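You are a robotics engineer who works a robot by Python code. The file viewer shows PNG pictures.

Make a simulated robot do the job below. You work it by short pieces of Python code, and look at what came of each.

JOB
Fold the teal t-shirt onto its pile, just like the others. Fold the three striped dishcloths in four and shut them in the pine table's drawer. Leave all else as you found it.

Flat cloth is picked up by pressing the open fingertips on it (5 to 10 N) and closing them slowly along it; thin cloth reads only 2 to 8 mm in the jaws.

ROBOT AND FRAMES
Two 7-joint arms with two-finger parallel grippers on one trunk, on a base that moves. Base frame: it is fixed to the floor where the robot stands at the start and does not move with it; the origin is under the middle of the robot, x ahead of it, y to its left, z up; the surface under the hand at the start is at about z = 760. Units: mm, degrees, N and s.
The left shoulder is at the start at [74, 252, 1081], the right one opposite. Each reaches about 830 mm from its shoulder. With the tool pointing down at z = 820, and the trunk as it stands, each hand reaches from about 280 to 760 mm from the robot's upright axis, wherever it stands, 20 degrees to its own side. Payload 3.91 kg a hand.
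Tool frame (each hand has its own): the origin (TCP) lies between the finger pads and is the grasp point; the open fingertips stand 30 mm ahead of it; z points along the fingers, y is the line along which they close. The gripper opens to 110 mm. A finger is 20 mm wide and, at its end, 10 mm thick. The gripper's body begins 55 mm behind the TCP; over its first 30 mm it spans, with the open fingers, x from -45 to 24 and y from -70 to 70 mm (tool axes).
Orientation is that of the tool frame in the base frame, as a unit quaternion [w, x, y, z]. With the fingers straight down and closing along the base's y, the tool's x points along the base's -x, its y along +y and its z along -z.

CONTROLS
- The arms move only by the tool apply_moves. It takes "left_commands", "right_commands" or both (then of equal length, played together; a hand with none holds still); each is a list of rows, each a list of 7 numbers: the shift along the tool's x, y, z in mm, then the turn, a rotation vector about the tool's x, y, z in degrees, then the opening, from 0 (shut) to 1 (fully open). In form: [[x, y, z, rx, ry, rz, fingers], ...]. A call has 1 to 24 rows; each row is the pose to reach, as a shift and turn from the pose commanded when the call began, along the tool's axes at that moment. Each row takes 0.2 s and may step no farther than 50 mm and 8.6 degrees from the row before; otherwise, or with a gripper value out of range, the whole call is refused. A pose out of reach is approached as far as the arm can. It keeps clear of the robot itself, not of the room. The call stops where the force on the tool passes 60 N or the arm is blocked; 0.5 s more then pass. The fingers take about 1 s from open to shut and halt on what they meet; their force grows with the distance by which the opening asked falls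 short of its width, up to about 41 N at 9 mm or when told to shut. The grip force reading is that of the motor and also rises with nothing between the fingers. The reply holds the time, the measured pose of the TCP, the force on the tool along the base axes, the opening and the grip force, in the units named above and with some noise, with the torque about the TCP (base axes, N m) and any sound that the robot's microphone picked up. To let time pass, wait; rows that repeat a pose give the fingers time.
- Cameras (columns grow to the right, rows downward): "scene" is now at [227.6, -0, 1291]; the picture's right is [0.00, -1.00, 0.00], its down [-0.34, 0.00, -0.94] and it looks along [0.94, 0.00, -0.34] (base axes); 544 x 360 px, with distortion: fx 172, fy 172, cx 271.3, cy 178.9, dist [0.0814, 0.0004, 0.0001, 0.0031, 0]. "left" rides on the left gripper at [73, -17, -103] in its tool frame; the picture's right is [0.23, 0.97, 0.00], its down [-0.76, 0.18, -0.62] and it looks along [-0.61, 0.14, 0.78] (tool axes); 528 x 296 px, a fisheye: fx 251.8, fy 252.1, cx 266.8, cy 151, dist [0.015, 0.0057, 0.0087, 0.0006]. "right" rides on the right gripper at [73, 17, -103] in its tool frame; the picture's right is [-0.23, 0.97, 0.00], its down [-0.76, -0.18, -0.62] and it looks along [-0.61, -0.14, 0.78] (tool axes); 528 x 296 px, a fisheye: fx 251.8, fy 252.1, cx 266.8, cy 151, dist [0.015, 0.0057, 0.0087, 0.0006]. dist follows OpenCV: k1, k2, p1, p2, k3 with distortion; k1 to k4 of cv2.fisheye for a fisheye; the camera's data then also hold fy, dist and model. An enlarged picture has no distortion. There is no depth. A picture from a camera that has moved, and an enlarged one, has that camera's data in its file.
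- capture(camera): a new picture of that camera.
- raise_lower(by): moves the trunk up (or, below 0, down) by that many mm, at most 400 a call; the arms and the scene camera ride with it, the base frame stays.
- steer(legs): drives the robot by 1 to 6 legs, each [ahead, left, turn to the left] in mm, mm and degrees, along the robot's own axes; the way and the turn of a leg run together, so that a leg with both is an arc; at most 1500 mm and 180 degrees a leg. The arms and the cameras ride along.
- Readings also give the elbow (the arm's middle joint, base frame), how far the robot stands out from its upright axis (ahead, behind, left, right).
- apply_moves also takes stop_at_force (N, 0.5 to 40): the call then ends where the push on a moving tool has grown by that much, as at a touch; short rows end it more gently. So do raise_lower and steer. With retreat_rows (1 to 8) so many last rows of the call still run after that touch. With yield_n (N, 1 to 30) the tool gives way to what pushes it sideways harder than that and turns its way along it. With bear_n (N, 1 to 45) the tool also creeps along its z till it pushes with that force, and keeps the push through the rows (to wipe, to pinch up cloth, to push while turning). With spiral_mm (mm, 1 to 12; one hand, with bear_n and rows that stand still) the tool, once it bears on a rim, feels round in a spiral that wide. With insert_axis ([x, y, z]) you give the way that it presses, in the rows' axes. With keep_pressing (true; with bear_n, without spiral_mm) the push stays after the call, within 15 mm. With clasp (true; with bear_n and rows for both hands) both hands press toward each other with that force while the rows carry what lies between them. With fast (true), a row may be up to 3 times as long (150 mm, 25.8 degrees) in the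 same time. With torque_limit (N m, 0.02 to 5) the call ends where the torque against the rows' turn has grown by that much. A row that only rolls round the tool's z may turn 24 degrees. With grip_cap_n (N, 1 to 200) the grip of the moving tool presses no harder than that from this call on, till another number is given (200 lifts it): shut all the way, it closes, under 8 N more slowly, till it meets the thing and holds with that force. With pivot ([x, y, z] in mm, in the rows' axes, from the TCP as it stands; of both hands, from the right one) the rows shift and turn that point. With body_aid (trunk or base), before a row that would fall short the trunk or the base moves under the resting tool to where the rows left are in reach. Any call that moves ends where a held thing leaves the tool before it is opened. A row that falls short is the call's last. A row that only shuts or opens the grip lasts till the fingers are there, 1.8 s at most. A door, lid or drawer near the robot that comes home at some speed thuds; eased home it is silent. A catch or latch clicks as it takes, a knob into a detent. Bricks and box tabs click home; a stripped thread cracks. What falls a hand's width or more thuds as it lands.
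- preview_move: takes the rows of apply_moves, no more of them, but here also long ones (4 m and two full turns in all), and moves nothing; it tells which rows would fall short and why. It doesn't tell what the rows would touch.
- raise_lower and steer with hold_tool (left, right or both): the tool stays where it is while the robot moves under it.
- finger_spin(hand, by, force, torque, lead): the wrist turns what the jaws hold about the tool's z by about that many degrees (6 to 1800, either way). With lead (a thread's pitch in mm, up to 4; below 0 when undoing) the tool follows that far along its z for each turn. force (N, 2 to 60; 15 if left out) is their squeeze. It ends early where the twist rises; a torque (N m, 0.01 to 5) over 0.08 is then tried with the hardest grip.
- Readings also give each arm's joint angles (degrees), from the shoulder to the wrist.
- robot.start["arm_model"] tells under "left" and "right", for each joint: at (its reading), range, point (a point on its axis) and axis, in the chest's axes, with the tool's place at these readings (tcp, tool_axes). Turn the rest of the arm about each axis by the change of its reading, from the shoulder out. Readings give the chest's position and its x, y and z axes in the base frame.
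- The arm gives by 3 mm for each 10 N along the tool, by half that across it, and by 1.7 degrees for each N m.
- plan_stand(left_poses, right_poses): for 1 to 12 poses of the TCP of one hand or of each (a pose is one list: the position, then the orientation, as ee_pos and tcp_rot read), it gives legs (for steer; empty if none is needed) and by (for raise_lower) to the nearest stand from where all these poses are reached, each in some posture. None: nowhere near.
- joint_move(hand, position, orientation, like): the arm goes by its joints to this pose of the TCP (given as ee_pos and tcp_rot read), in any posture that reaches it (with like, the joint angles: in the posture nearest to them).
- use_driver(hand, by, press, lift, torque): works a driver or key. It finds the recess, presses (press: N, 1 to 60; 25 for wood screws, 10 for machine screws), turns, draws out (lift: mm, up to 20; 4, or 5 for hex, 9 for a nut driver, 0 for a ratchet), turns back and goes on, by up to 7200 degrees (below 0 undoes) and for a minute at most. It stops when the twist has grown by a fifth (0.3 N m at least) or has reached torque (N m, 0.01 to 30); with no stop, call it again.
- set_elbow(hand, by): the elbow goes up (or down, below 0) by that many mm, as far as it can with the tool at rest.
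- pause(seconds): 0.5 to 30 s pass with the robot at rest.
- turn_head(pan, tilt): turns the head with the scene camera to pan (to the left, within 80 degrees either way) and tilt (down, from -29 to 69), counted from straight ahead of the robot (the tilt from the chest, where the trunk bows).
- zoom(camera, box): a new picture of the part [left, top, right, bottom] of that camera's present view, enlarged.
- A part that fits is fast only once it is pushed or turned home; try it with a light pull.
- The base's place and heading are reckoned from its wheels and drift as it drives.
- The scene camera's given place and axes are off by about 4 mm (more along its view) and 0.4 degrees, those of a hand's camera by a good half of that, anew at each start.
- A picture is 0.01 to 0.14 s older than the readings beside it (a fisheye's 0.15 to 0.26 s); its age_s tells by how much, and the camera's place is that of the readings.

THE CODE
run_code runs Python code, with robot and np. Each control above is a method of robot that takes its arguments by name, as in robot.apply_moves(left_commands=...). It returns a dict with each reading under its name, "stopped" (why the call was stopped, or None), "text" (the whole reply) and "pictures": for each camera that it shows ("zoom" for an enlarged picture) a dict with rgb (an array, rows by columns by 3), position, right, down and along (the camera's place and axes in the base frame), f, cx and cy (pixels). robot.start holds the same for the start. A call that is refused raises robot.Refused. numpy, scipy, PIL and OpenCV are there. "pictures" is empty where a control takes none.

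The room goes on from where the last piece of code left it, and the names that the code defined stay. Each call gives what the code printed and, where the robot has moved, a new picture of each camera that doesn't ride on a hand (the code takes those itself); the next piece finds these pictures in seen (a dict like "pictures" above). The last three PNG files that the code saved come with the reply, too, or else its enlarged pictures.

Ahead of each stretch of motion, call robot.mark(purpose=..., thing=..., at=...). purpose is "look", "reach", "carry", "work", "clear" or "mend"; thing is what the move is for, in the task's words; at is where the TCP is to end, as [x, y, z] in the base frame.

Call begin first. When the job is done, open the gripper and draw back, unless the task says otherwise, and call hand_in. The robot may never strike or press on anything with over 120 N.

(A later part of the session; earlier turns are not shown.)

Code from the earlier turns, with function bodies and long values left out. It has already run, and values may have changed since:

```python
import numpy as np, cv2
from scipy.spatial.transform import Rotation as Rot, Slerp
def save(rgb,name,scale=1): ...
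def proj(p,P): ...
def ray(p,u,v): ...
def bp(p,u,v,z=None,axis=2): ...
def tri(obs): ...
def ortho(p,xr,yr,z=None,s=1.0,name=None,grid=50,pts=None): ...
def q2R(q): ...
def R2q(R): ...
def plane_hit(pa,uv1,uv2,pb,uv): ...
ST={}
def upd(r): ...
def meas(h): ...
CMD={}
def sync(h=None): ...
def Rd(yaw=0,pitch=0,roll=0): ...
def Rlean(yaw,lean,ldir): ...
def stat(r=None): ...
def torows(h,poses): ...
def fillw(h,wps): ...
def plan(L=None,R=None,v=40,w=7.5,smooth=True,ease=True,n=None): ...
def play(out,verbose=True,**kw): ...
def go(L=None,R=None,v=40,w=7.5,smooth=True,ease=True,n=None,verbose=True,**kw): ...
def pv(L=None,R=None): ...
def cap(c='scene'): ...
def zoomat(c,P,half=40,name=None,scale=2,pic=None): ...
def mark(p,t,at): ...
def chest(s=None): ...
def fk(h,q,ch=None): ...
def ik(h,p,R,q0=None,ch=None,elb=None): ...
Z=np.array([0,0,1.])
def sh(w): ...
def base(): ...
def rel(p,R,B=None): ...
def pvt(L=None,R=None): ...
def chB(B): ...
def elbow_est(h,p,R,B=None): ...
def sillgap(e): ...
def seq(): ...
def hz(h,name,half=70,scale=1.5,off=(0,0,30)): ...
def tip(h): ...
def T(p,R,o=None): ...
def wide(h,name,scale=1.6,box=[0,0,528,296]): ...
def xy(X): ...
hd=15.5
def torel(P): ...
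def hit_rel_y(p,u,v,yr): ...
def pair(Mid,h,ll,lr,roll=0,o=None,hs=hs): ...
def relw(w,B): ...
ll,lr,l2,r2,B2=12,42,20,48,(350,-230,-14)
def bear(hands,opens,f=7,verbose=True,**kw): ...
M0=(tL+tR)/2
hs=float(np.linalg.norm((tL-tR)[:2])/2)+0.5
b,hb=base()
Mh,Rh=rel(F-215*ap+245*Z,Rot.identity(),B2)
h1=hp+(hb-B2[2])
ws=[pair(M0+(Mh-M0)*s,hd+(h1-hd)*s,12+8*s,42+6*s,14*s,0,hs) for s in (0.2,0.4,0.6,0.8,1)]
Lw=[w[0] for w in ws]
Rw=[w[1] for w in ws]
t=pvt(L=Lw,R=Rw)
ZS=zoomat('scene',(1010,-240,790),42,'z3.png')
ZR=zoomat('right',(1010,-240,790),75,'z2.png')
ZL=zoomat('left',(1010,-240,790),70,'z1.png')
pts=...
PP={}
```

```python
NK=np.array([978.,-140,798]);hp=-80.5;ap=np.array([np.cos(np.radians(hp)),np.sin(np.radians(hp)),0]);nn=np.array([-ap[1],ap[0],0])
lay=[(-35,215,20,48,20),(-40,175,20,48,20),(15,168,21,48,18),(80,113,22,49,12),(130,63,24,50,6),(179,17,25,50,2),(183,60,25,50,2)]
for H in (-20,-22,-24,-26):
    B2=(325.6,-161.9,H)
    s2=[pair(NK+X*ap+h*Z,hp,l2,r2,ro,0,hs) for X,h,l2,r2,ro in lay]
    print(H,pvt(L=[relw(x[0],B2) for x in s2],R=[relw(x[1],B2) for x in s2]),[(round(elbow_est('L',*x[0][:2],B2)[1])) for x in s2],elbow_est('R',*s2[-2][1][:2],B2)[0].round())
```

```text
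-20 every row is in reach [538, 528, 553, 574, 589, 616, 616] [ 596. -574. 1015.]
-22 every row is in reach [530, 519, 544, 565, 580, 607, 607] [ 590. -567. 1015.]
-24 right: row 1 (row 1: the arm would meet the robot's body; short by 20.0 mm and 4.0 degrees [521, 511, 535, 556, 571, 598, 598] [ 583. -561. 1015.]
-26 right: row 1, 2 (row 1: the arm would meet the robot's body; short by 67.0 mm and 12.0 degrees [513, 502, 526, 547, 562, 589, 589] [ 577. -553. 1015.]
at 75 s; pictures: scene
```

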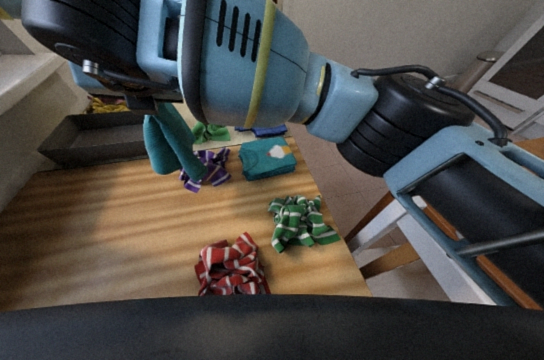

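```python
mark('carry','teal t-shirt',[950,-336,830])
r=upd(robot.steer(legs=[[0,0,-13]]));sync();stat(r)
ZS2=zoomat('scene',(980,-180,860),75,'z3.png');ZR2=zoomat('right',(980,-150,860),110,'z2.png',1.6);ZL2=zoomat('left',(980,-150,860),110,'z1.png',1.6)
print(tip('L'),tip('R'))
```

```text
L [ 996.6 -132.5 1077.6] z [ 0.33  0.25 -0.91] y [ 0.04 -0.97 -0.25] F [0.7, 0.2, -0.5] gap 4.8 41.0 elb [786.9, 89.1, 1213.9] J [148, 31, -104, 79, 88, -99, -116]
R [ 901.  -133.7 1074.9] z [ 0.74  0.19 -0.65] y [ 0.04 -0.97 -0.24] F [0.0, 0.5, -0.3] gap 2.7 32.0 elb [634.1, -437.1, 1106.9] J [123, -14, -72, 77, -131, 77, 72]
t 76.7 base [323.3, -164.7, -20.7] out [680.0, 310.0, 480.0, 320.0] trunk [-347.0, 167.0] chest [375.8, -184.1, 1093.4] head [0.0, 51.9]
[1005.4718394  -125.80755627 1052.99305662] [ 920.9358849  -128.52152003 1057.44308623]
at 80 s; pictures: scene, z3.png, z2.png, z1.png
```

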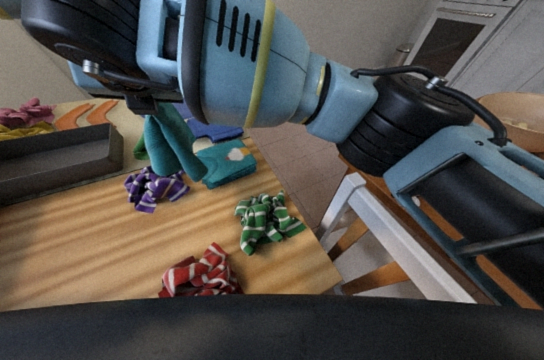

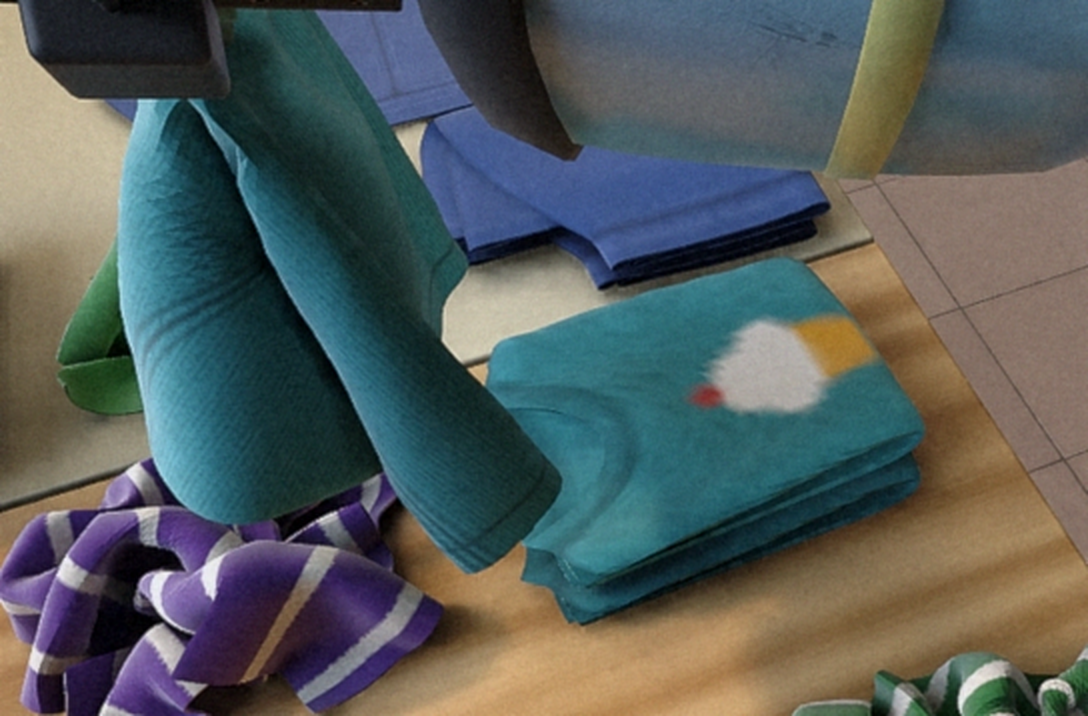

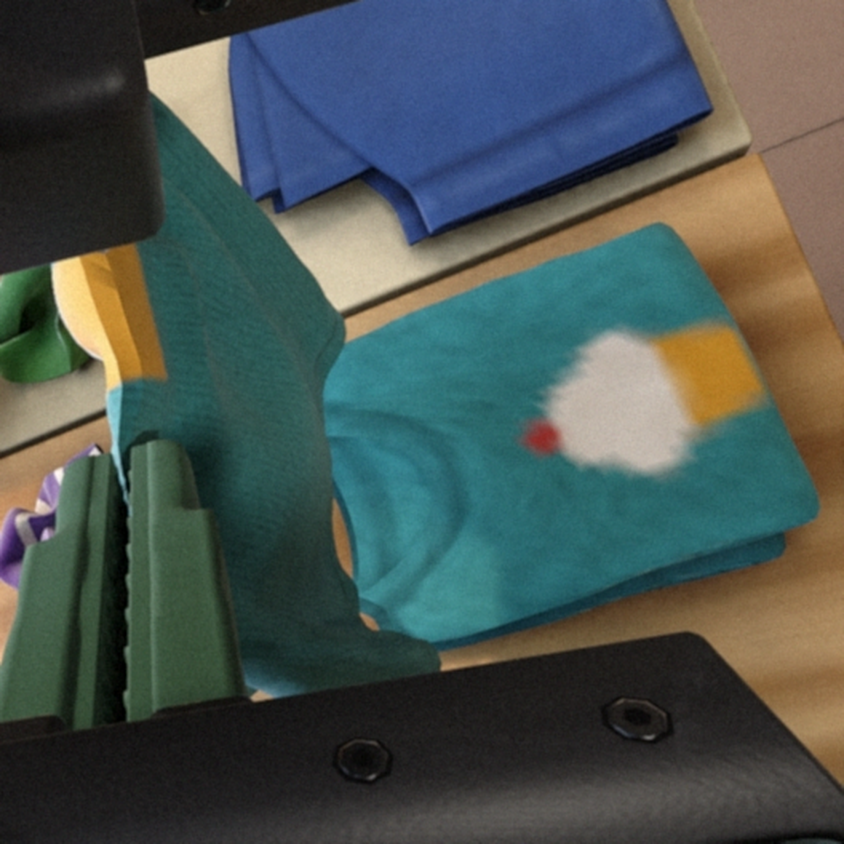

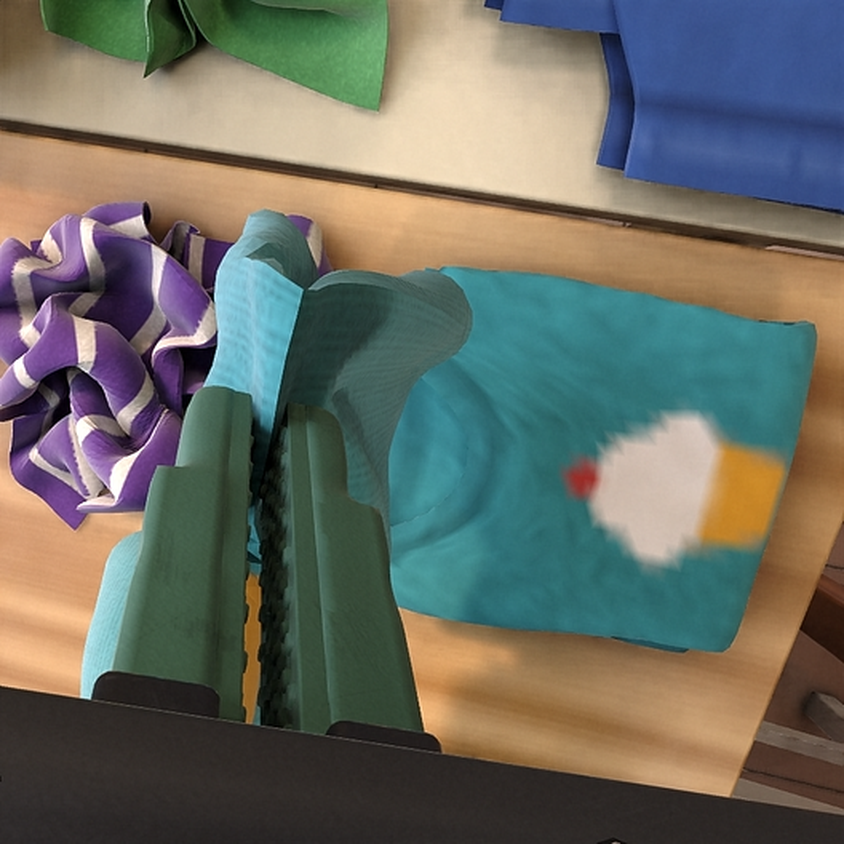

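```python
mid=(tip('L')+tip('R'))/2;h_=np.degrees(np.arctan2(*(tip('L')-tip('R'))[[1,0]]));n_=np.array([np.cos(np.radians(h_)),np.sin(np.radians(h_)),0]);a_=np.array([n_[1],-n_[0],0])
for k,obs in dict(hemnear=[(ZS2,558/2,487/2),(ZR2,440/1.6,660/1.6)],hemfar=[(ZS2,466/2,265/2),(ZR2,345/1.6,325/1.6),(ZL2,470/1.6,310/1.6)],collarbulge=[(ZS2,150/2,470/2),(ZL2,85/1.6,640/1.6)]).items():
    X,e=tri(obs);print(k,X.round(),e,'along',round((X-mid)@a_),'lat',round((X-mid)@n_),'down',round(mid[2]-X[2]))
print('cherry',tri([(ZS2,707/2,397/2),(ZR2,542/1.6,437/1.6),(ZL2,581/1.6,477/1.6)]),bp(ZR2,542/1.6,437/1.6,799),bp(ZL2,581/1.6,477/1.6,799),bp(ZS2,707/2,397/2,799))
```

```text
hemnear [ 891. -180.  865.] [3.4, 3.4] along 50 lat -74 down 190
hemfar [1047. -164.  864.] [1.2, 1.7, 2.6] along 39 lat 82 down 191
collarbulge [889. -62. 925.] [2.2, 2.2] along -67 lat -72 down 130
cherry (array([ 991.76596539, -245.85921095,  797.07337372]), [5.1, 6.9, 2.5]) [ 993.6848476 -239.1628938  799.       ] [ 989.85110264 -246.86071112  799.        ] [ 988.82547483 -250.83984892  799.        ]
at 80 s; pictures: none, as the robot has not moved
```

```python
NK=np.array([977.,-140,798])+4*nn
lay=[(-45,205,20,48,19),(-46,179,20,48,20),(-15,173,20,48,19),(20,164,21,48,18),(75,118,22,49,13)]
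s2=[pair(NK+X*ap+h*Z,hp,l2,r2,ro,0,hs) for X,h,l2,r2,ro in lay]
Lw=[x[0] for x in s2];Rw=[x[1] for x in s2]
t=pvt(L=Lw,R=Rw);print(t)
if 'every' in t:
    mark('carry','teal t-shirt',[950,-325,835])
    r=go(L=Lw,R=Rw,v=20,w=4)
    ZS2=zoomat('scene',(980,-200,830),60,'z3.png');ZR2=zoomat('right',(980,-180,820),120,'z2.png',1.6);ZL2=zoomat('left',(980,-180,820),120,'z1.png',1.6)
```

```text
every row is in reach
L [1025.5 -214.1  940. ] z [ 0.33  0.27 -0.9 ] y [ 0.16 -0.96 -0.23] F [0.3, 0.5, -0.3] gap 4.8 41.2 elb [808.1, 0.0, 1145.1] J [133, 18, -108, 65, 82, -89, -106]
R [ 933.  -228.1  933. ] z [ 0.72  0.27 -0.64] y [ 0.16 -0.96 -0.23] F [-0.6, 0.6, -0.4] gap 2.7 32.3 elb [612.9, -524.9, 1016.2] J [108, 1, -79, 83, -136, 59, 61]
t 84.0 base [323.3, -164.7, -20.7] out [730.0, 310.0, 400.0, 310.0] trunk [-347.0, 167.0] chest [375.9, -184.4, 1094.7] head [0.0, 51.9]
at 84 s; pictures: scene, z3.png, z2.png, z1.png
```

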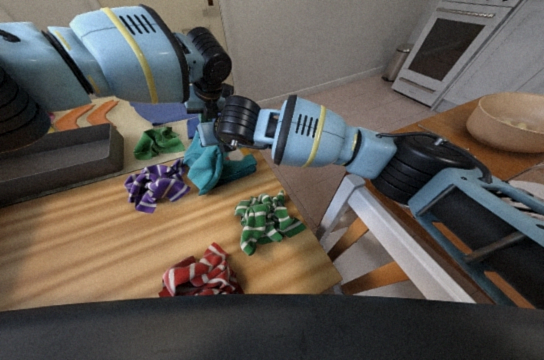

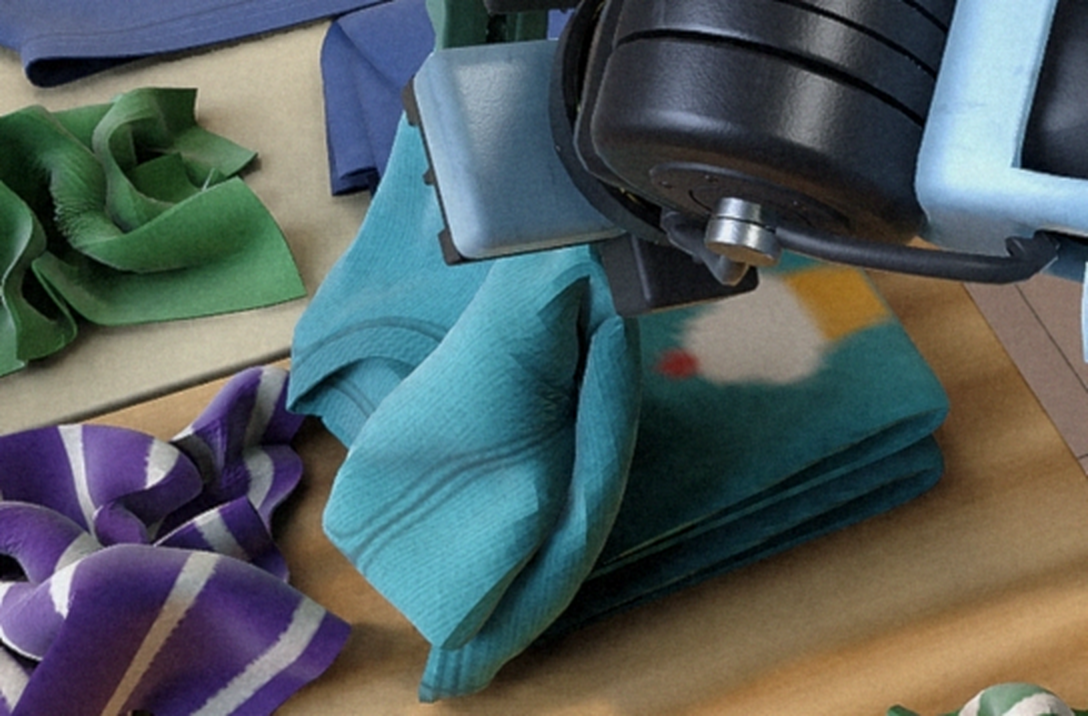

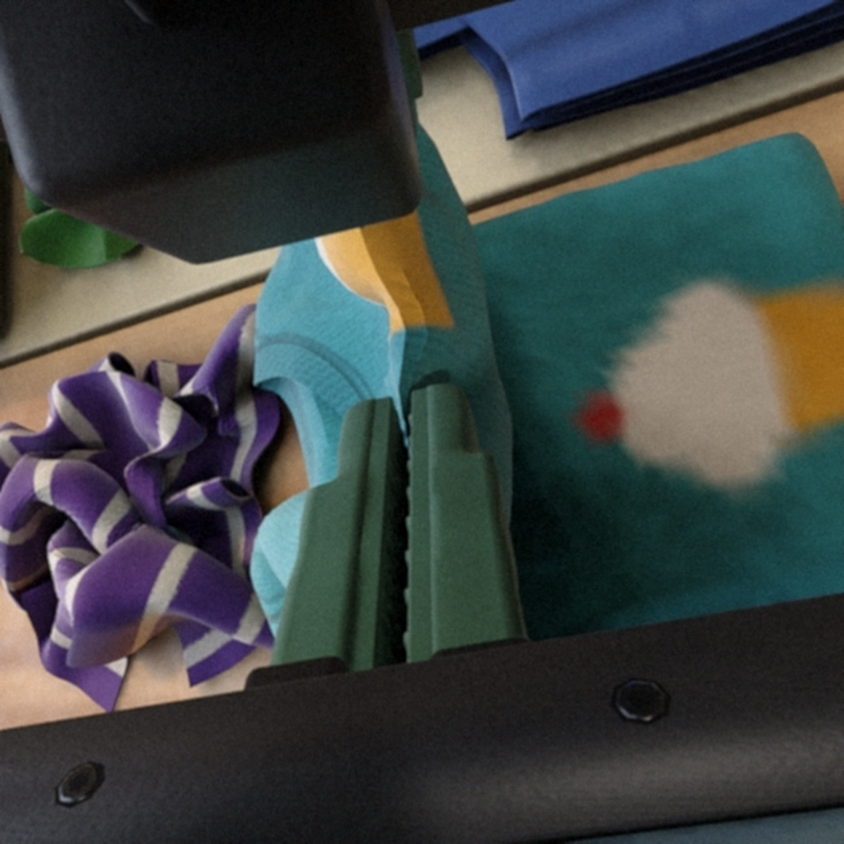

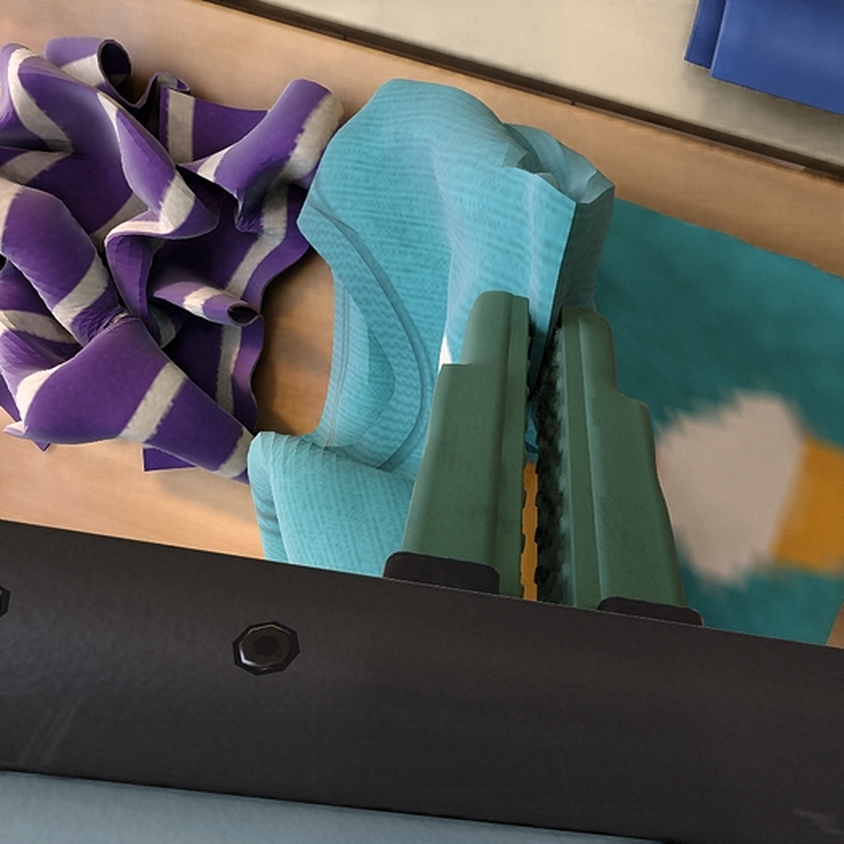

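```python
mark('carry','teal t-shirt',[950,-325,835])
r=upd(robot.set_elbow(hand='right',by=70));stat(r)
lay=[(110,88,23,49,9),(140,58,24,50,6)]
s2=[pair(NK+X*ap+h*Z,hp,l2,r2,ro,0,hs) for X,h,l2,r2,ro in lay]
Lw=[x[0] for x in s2];Rw=[x[1] for x in s2]
t=pvt(L=Lw,R=Rw);print(t)
if 'every' in t:
    r=go(L=Lw,R=Rw,v=20,w=4)
    if ST['right_elbow'][2]>1025:
        s2=[pair(NK+X*ap+h*Z,hp,l2,r2,ro,0,hs) for X,h,l2,r2,ro in [(165,35,25,50,4),(184,22,25,50,3)]]
        r=go(L=[x[0] for x in s2],R=[x[1] for x in s2],v=20,w=4)
    ZS2=zoomat('scene',(980,-200,830),60,'z3.png');ZR2=zoomat('right',(980,-230,820),140,'z2.png',1.6);ZL2=zoomat('left',(980,-230,820),140,'z1.png',1.6)
```

```text
L [1025.1 -214.3  939.8] z [ 0.33  0.27 -0.9 ] y [ 0.16 -0.96 -0.23] F [0.5, 0.4, -0.3] gap 4.8 40.9 elb [807.9, -0.0, 1144.0] J [133, 18, -108, 65, 82, -89, -106]
R [ 933.4 -228.1  932.9] z [ 0.71  0.27 -0.64] y [ 0.16 -0.96 -0.23] F [0.0, 0.7, -0.4] gap 2.7 31.5 elb [618.1, -530.0, 1080.9] J [120, 2, -95, 83, -128, 49, 72]
t 85.5 base [323.3, -164.7, -20.7] out [730.0, 310.0, 400.0, 310.0] trunk [-347.0, 167.0] chest [375.8, -184.4, 1094.3] head [0.0, 51.9]
every row is in reach
L [1033.8 -275.5  880.3] z [ 0.38  0.16 -0.91] y [ 0.16 -0.98 -0.11] F [0.2, 0.5, -0.3] gap 4.8 40.6 elb [804.0, -46.1, 1101.9] J [125, 10, -107, 55, 78, -79, -102]
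R [ 944.  -290.5  872.8] z [ 0.74  0.2  -0.64] y [ 0.17 -0.98 -0.11] F [0.0, 0.7, -0.2] gap 2.4 31.4 elb [607.0, -557.9, 1056.9] J [117, 7, -100, 83, -136, 45, 71]
t 87.3 base [323.3, -164.7, -20.7] out [740.0, 310.0, 360.0, 330.0] trunk [-347.0, 167.0] chest [375.8, -184.3, 1094.4] head [0.0, 51.9]
L [1040.7 -316.5  846.6] z [ 0.41  0.12 -0.9 ] y [ 0.17 -0.98 -0.06] F [-0.4, 2.9, 4.4] gap 4.8 41.0 elb [768.0, -125.0, 1122.1] J [132, -6, -146, 42, 116, -58, -106]
R [ 949.9 -331.6  838.2] z [ 0.75  0.16 -0.64] y [ 0.16 -0.99 -0.06] F [0.0, 1.3, 0.8] gap 2.7 32.2 elb [597.0, -574.1, 1039.1] J [114, 10, -102, 81, -140, 42, 68]
t 90.2 base [323.3, -164.7, -20.7] out [760.0, 310.0, 310.0, 350.0] trunk [-347.0, 167.0] chest [375.5, -184.2, 1094.0] head [0.0, 51.9]
at 94 s; pictures: scene, z3.png, z2.png, z1.png
```

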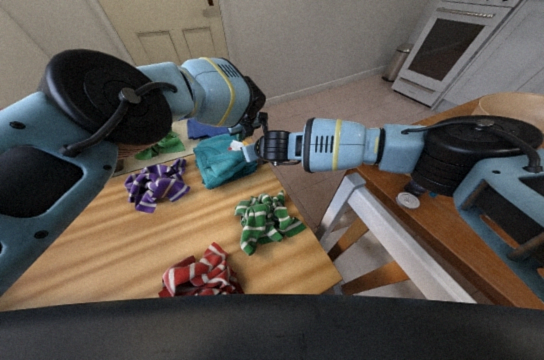

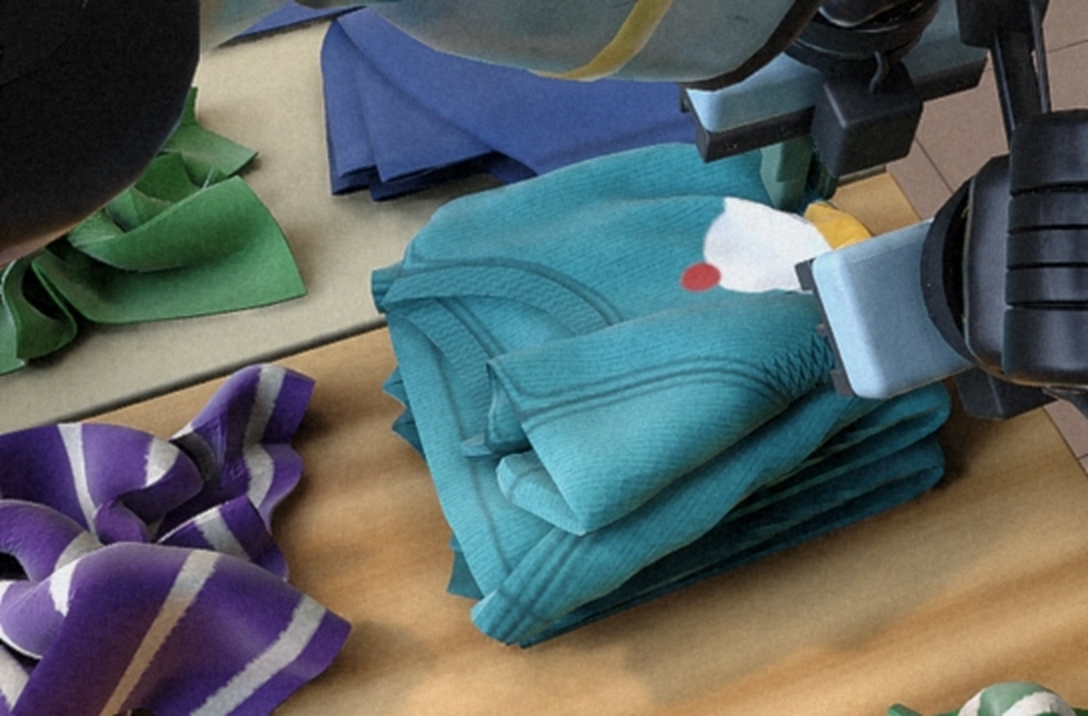

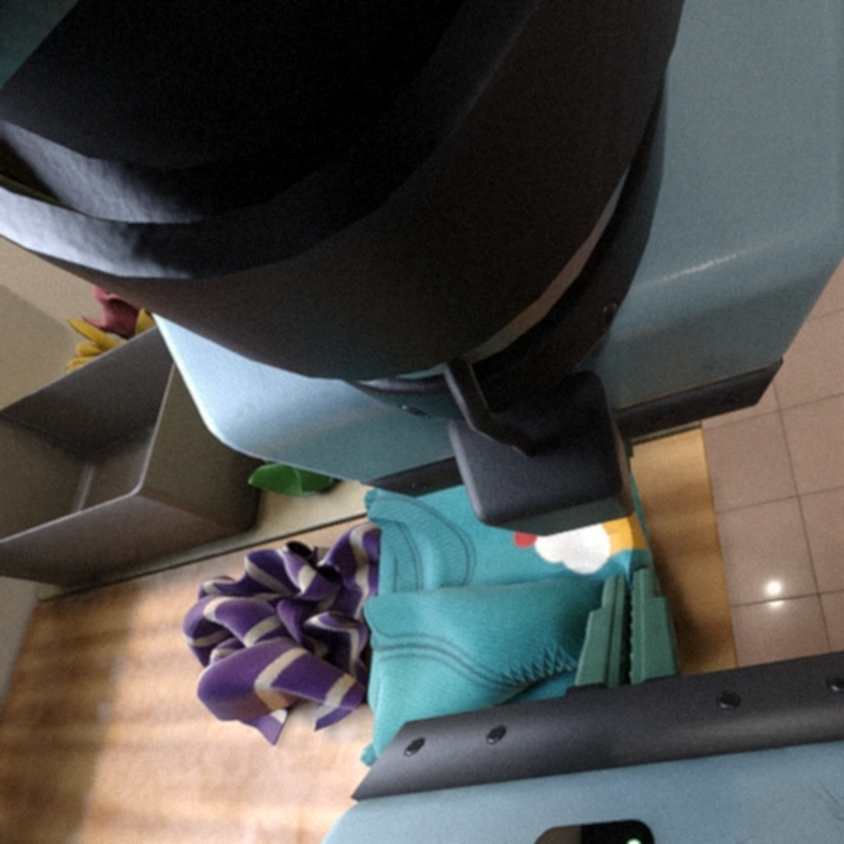

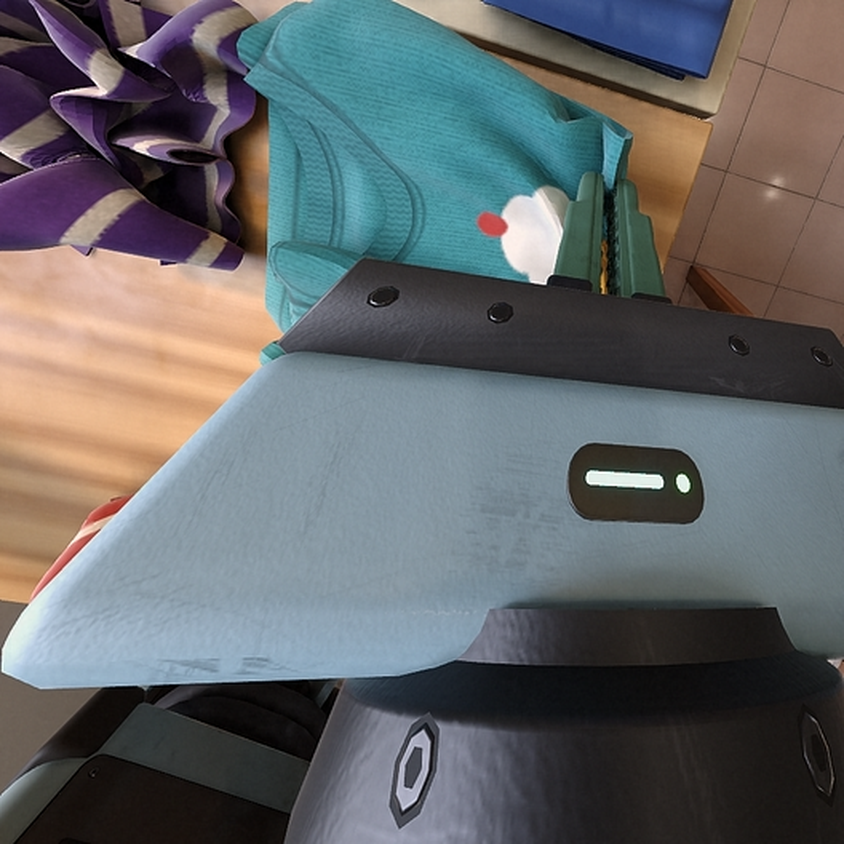

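```python
pl,Rl=CMD['L'];pr,Rr=CMD['R']
mark('clear','teal t-shirt',pr+[-20,-5,80])
r=play({'L':[(pl+3*Z,Rl,0.15),(pl+6*Z,Rl,0.3),(pl+10*Z,Rl,0.35)],'R':[(pr+3*Z,Rr,0.15),(pr+6*Z,Rr,0.3),(pr+10*Z,Rr,0.35)]},verbose=False)
Lw=[(pl+[-8,4,60],Rl,0.35),((960,-120,960),Rlean(-130,18,0),0.4),((860,60,970),Rd(-70,10),0.4)]
Rw=[(pr+[-12,-2,55],Rr,0.35),((925,-315,930),Rlean(-150,40,10),0.4),((900,-290,950),Rlean(-110,22,10),0.4)]
t=pvt(L=Lw,R=Rw);print(t)
if 'every' in t:
    r=go(L=Lw,R=Rw,v=35)
    ZS2=zoomat('scene',(980,-230,820),48,'z3.png');ZR2=zoomat('right',(980,-230,820),140,'z2.png',1.8);ZL2=zoomat('left',(980,-230,820),90,'z1.png',1.8)
```

```text
every row is in reach
L [859.7  59.9 970.4] z [ 0.06 -0.16 -0.99] y [0.94 0.34 0.01] F [0.0, 0.2, -0.1] gap 44.7 0.0 elb [657.9, 328.1, 1105.9] J [149, 83, -106, 119, 100, -89, -12]
R [ 900.1 -290.6  950.1] z [ 0.37  0.06 -0.93] y [ 0.88 -0.35  0.33] F [0.1, 0.5, -0.1] gap 44.4 0.1 elb [616.9, -525.8, 1122.8] J [128, 1, -92, 74, -97, 73, -16]
t 99.7 base [323.3, -164.8, -20.7] out [630.0, 310.0, 650.0, 310.0] trunk [-347.0, 167.0] chest [376.0, -184.3, 1093.6] head [0.0, 51.9]
at 100 s; pictures: scene, z3.png, z2.png, z1.png
```

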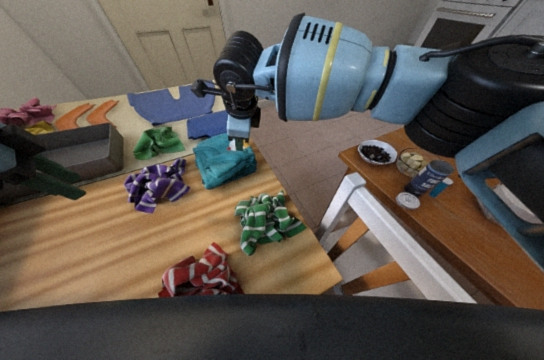

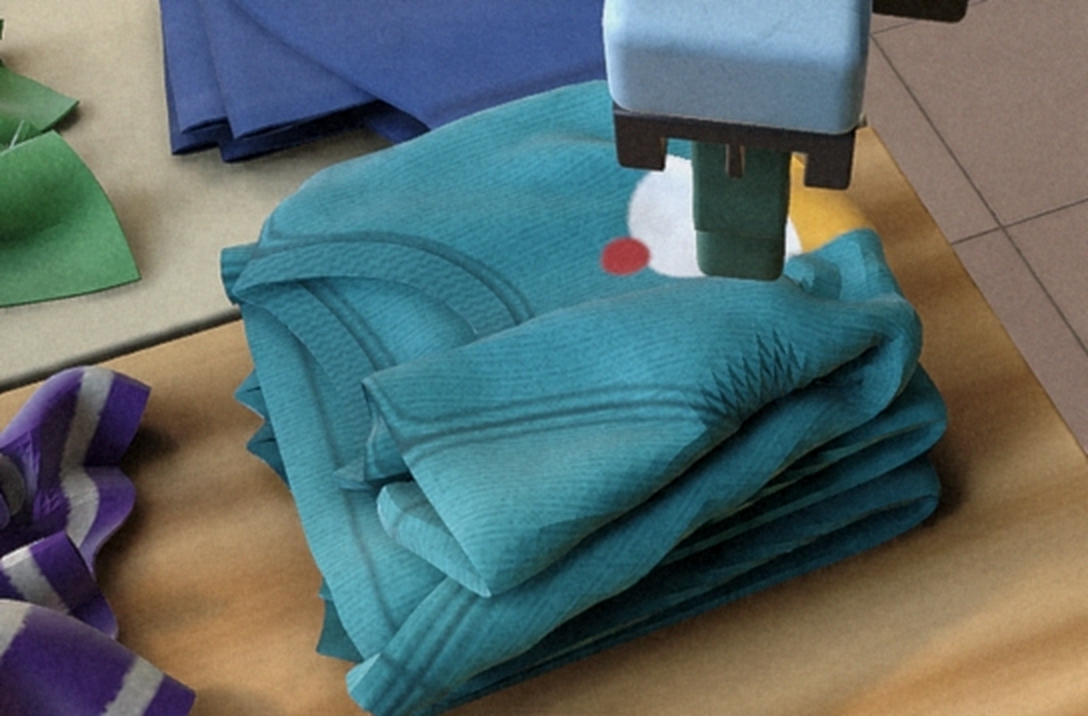

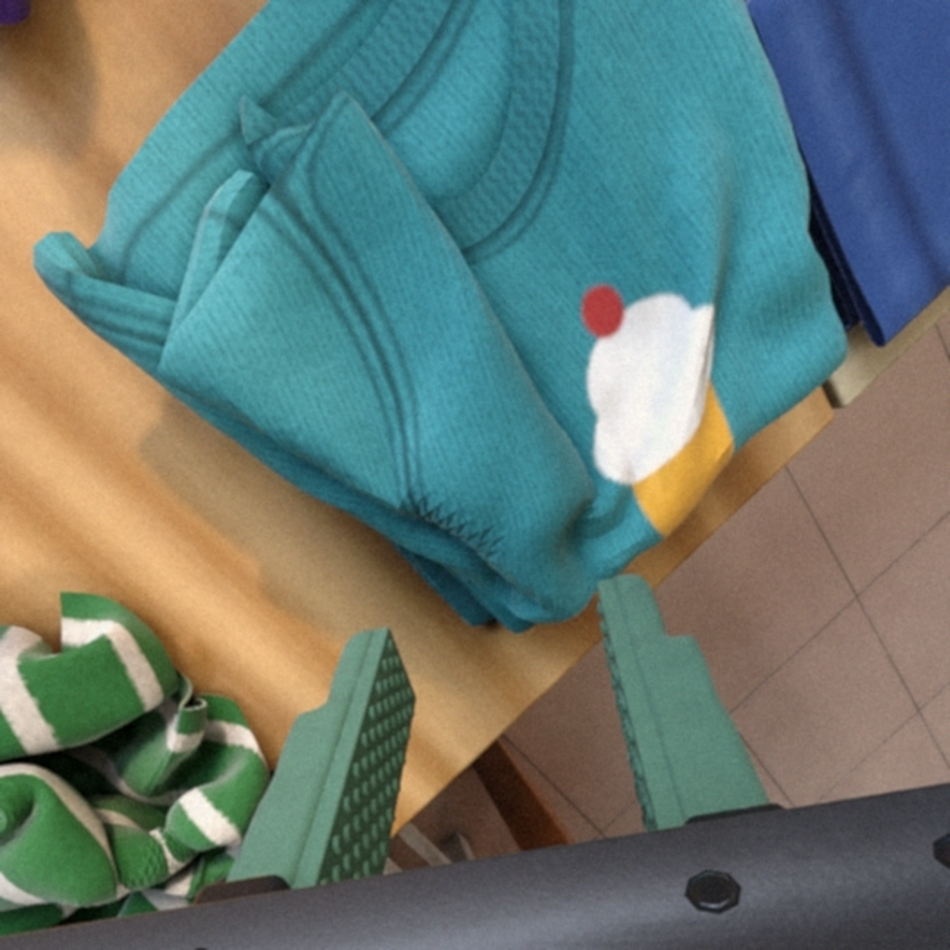

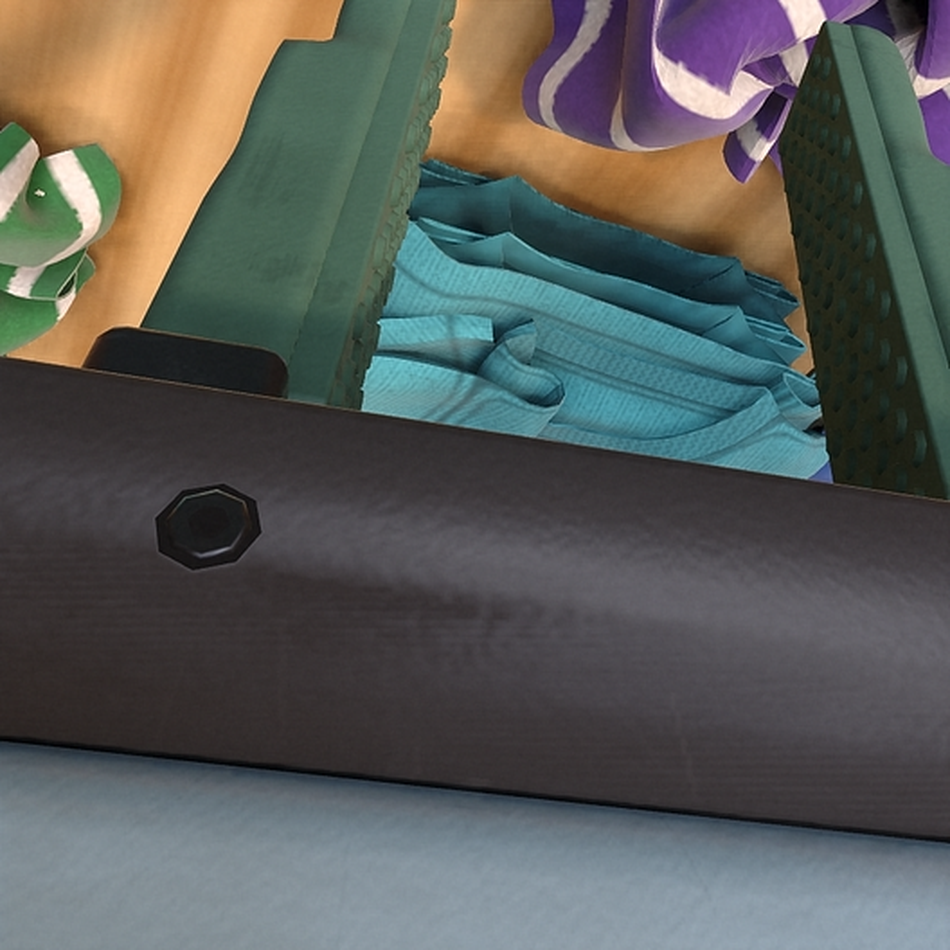

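```python
NK0=np.array([977.,-140,798])
def st(X): return 't',round((X-NK0)@ap),'s',round((X-NK0)@nn),'z',round(X[2])
for k,obs in dict(pleat=[(ZS2,362/2,380/2),(ZR2,345/1.8,92/1.8),(ZL2,565/1.8,392/1.8)],neckR=[(ZS2,333/2,478/2),(ZR2,243/1.8,97/1.8),(ZL2,533/1.8,322/1.8)],
   outer=[(ZS2,487/2,595/2),(ZR2,160/1.8,370/1.8)],cuff=[(ZS2,385/2,490/2),(ZR2,245/1.8,173/1.8),(ZL2,492/1.8,320/1.8)],neckL=[(ZS2,238/2,297/2),(ZL2,768/1.8,388/1.8)],
   cherry=[(ZS2,626/2,257/2),(ZR2,602/1.8,310/1.8)],hemnear=[(ZS2,350/2,680/2),(ZR2,38/1.8,250/1.8)],armpit=[(ZS2,725/2,415/2),(ZR2,410/1.8,505/1.8)],pleatmid=[(ZS2,530/2,320/2),(ZR2,463/1.8,250/1.8)],cup=[(ZS2,868/2,230/2),(ZR2,665/1.8,537/1.8)]).items():
    X,e=tri(obs);PP[k]=X;print(k,X.round(),e,st(X))
Wr=wide('R','z1.png',2,box=[100,0,330,200])
ortho(Wr,(860,1140),(-380,-90),z=830,s=3,name='o.png',grid=20)
```

```text
pleat [ 973. -178.  832.] [4.7, 4.6, 2.8] ('t', 37, 's', -10, 'z', 832)
neckR [ 951. -162.  820.] [4.6, 4.2, 1.9] ('t', 18, 's', -29, 'z', 820)
outer [ 885. -198.  828.] [3.5, 3.5] ('t', 42, 's', -100, 'z', 828)
cuff [ 941. -175.  818.] [5.8, 4.8, 2.1] ('t', 28, 's', -41, 'z', 818)
neckL [1048. -149.  815.] [2.4, 2.4] ('t', 20, 's', 68, 'z', 815)
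cherry [1013. -261.  819.] [5.4, 5.4] ('t', 125, 's', 15, 'z', 819)
hemnear [ 880. -158.  816.] [2.9, 2.9] ('t', 2, 's', -99, 'z', 816)
armpit [ 921. -271.  833.] [6.5, 6.5] ('t', 120, 's', -77, 'z', 833)
pleatmid [ 974. -226.  840.] [7.0, 7.0] ('t', 84, 's', -17, 'z', 840)
cup [ 997. -339.  818.] [3.8, 3.8] ('t', 199, 's', -13, 'z', 818)
at 100 s; pictures: z1.png, o.png
```

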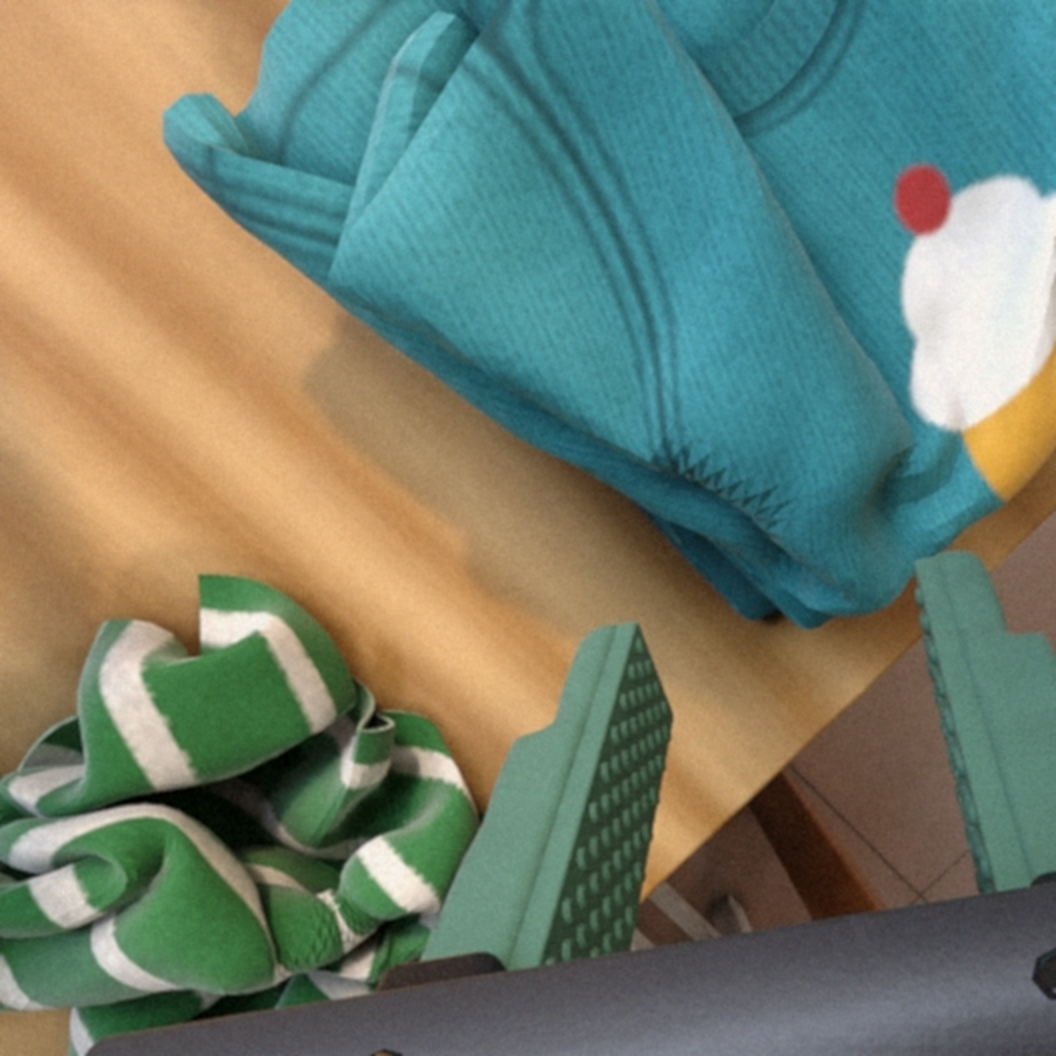

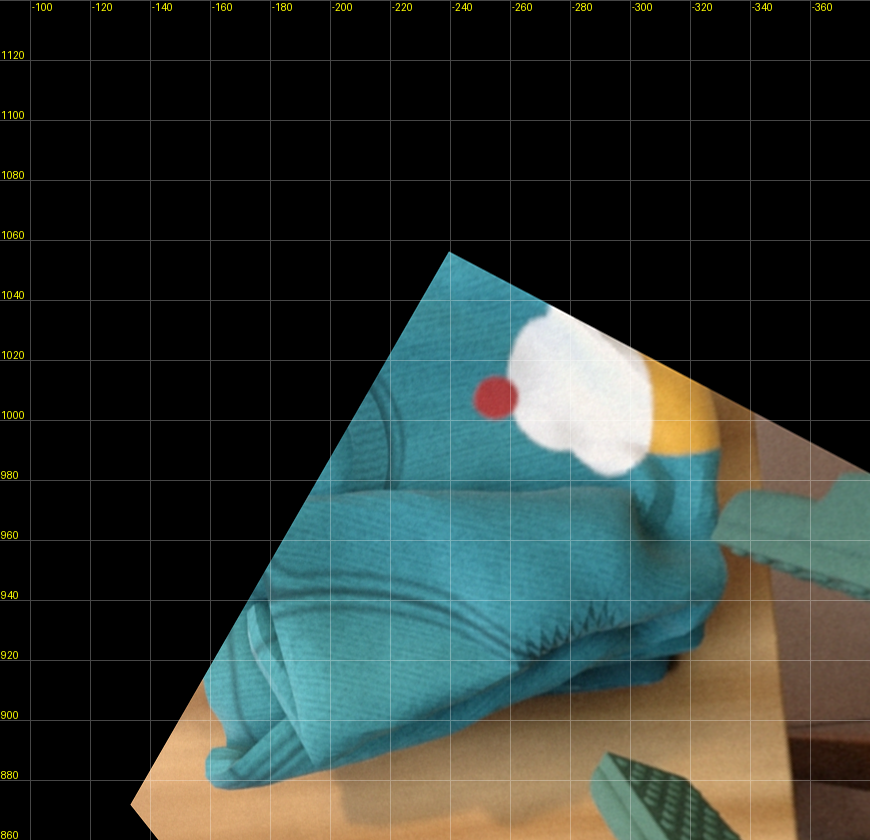

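```python
def ts(t,s,z): 
    p=NK0+t*ap+s*nn;p[2]=z;return p
b,hb=base();B3=(343,-130,3)
T2=Rot.from_euler('z',-(hb+B3[2])/2,degrees=True).apply(np.array([B3[0],B3[1],0])-b)
Rp=Rd(-80.5)
Rw=[T(ts(55,-14,865),Rp,0.38),T(ts(55,-14,820),Rp),T(ts(90,-45,940),Rp),T(ts(115,15,985),Rlean(-80.5,12,9.5)),T(ts(35,-75,830),Rlean(-80.5,20,9.5))]
t=pvt(L=[relw((CMD['L'][0],CMD['L'][1],0.4),B3)],R=[relw(w,B3) for w in Rw]);print(t)
if 'right' not in t:
    mark('mend','teal t-shirt',Rw[0][0])
    r=upd(robot.steer(legs=[[float(T2[0]),float(T2[1]),B3[2]-hb]],hold_tool='both'));sync();stat(r)
    r=go(R=[Rw[0]])
    ZS2=zoomat('scene',(980,-230,820),48,'z3.png');ZR2=zoomat('right',(970,-190,830),110,'z2.png',1.8)
    ortho(ZR2,(880,1080),(-300,-100),z=834,s=4,name='o.png',grid=20,pts=[ts(55,-14,0)])
```

```text
every row is in reach
L [860.4  60.3 970.6] z [ 0.06 -0.16 -0.99] y [ 0.94  0.35 -0.  ] F [-0.4, -0.2, 0.2] gap 44.7 0.1 elb [655.0, 330.0, 1170.0] J [140, 40, -103, 101, 106, -76, -13]
R [ 900.  -289.9  950.1] z [ 0.37  0.07 -0.93] y [ 0.88 -0.35  0.32] F [0.0, 0.3, 0.0] gap 44.4 0.0 elb [692.0, -579.1, 1125.1] J [130, 44, -94, 111, -101, 78, 1]
t 103.7 base [343.0, -127.8, 2.8] out [590.0, 310.0, 510.0, 530.0] trunk [-347.0, 167.0] chest [399.6, -126.7, 1093.6] head [0.0, 51.9]
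L [860.2  60.4 970.7] z [ 0.06 -0.16 -0.99] y [0.94 0.35 0.  ] F [-0.2, -0.1, 0.1] gap 44.7 0.0 elb [655.0, 330.0, 1170.0] J [140, 40, -103, 101, 106, -76, -13]
R [ 972.2 -196.5  891.9] z [-0.  0. -1.] y [ 0.99  0.16 -0.  ] F [-0.3, -0.2, 0.3] gap 41.4 0.1 elb [760.0, -420.0, 1095.0] J [123, 15, -95, 64, -85, 87, -47]
t 105.6 base [343.0, -127.8, 2.8] out [680.0, 310.0, 520.0, 380.0] trunk [-347.0, 167.0] chest [399.5, -126.7, 1093.6] head [0.0, 51.9]
at 106 s; pictures: scene, z3.png, z2.png, o.png
```

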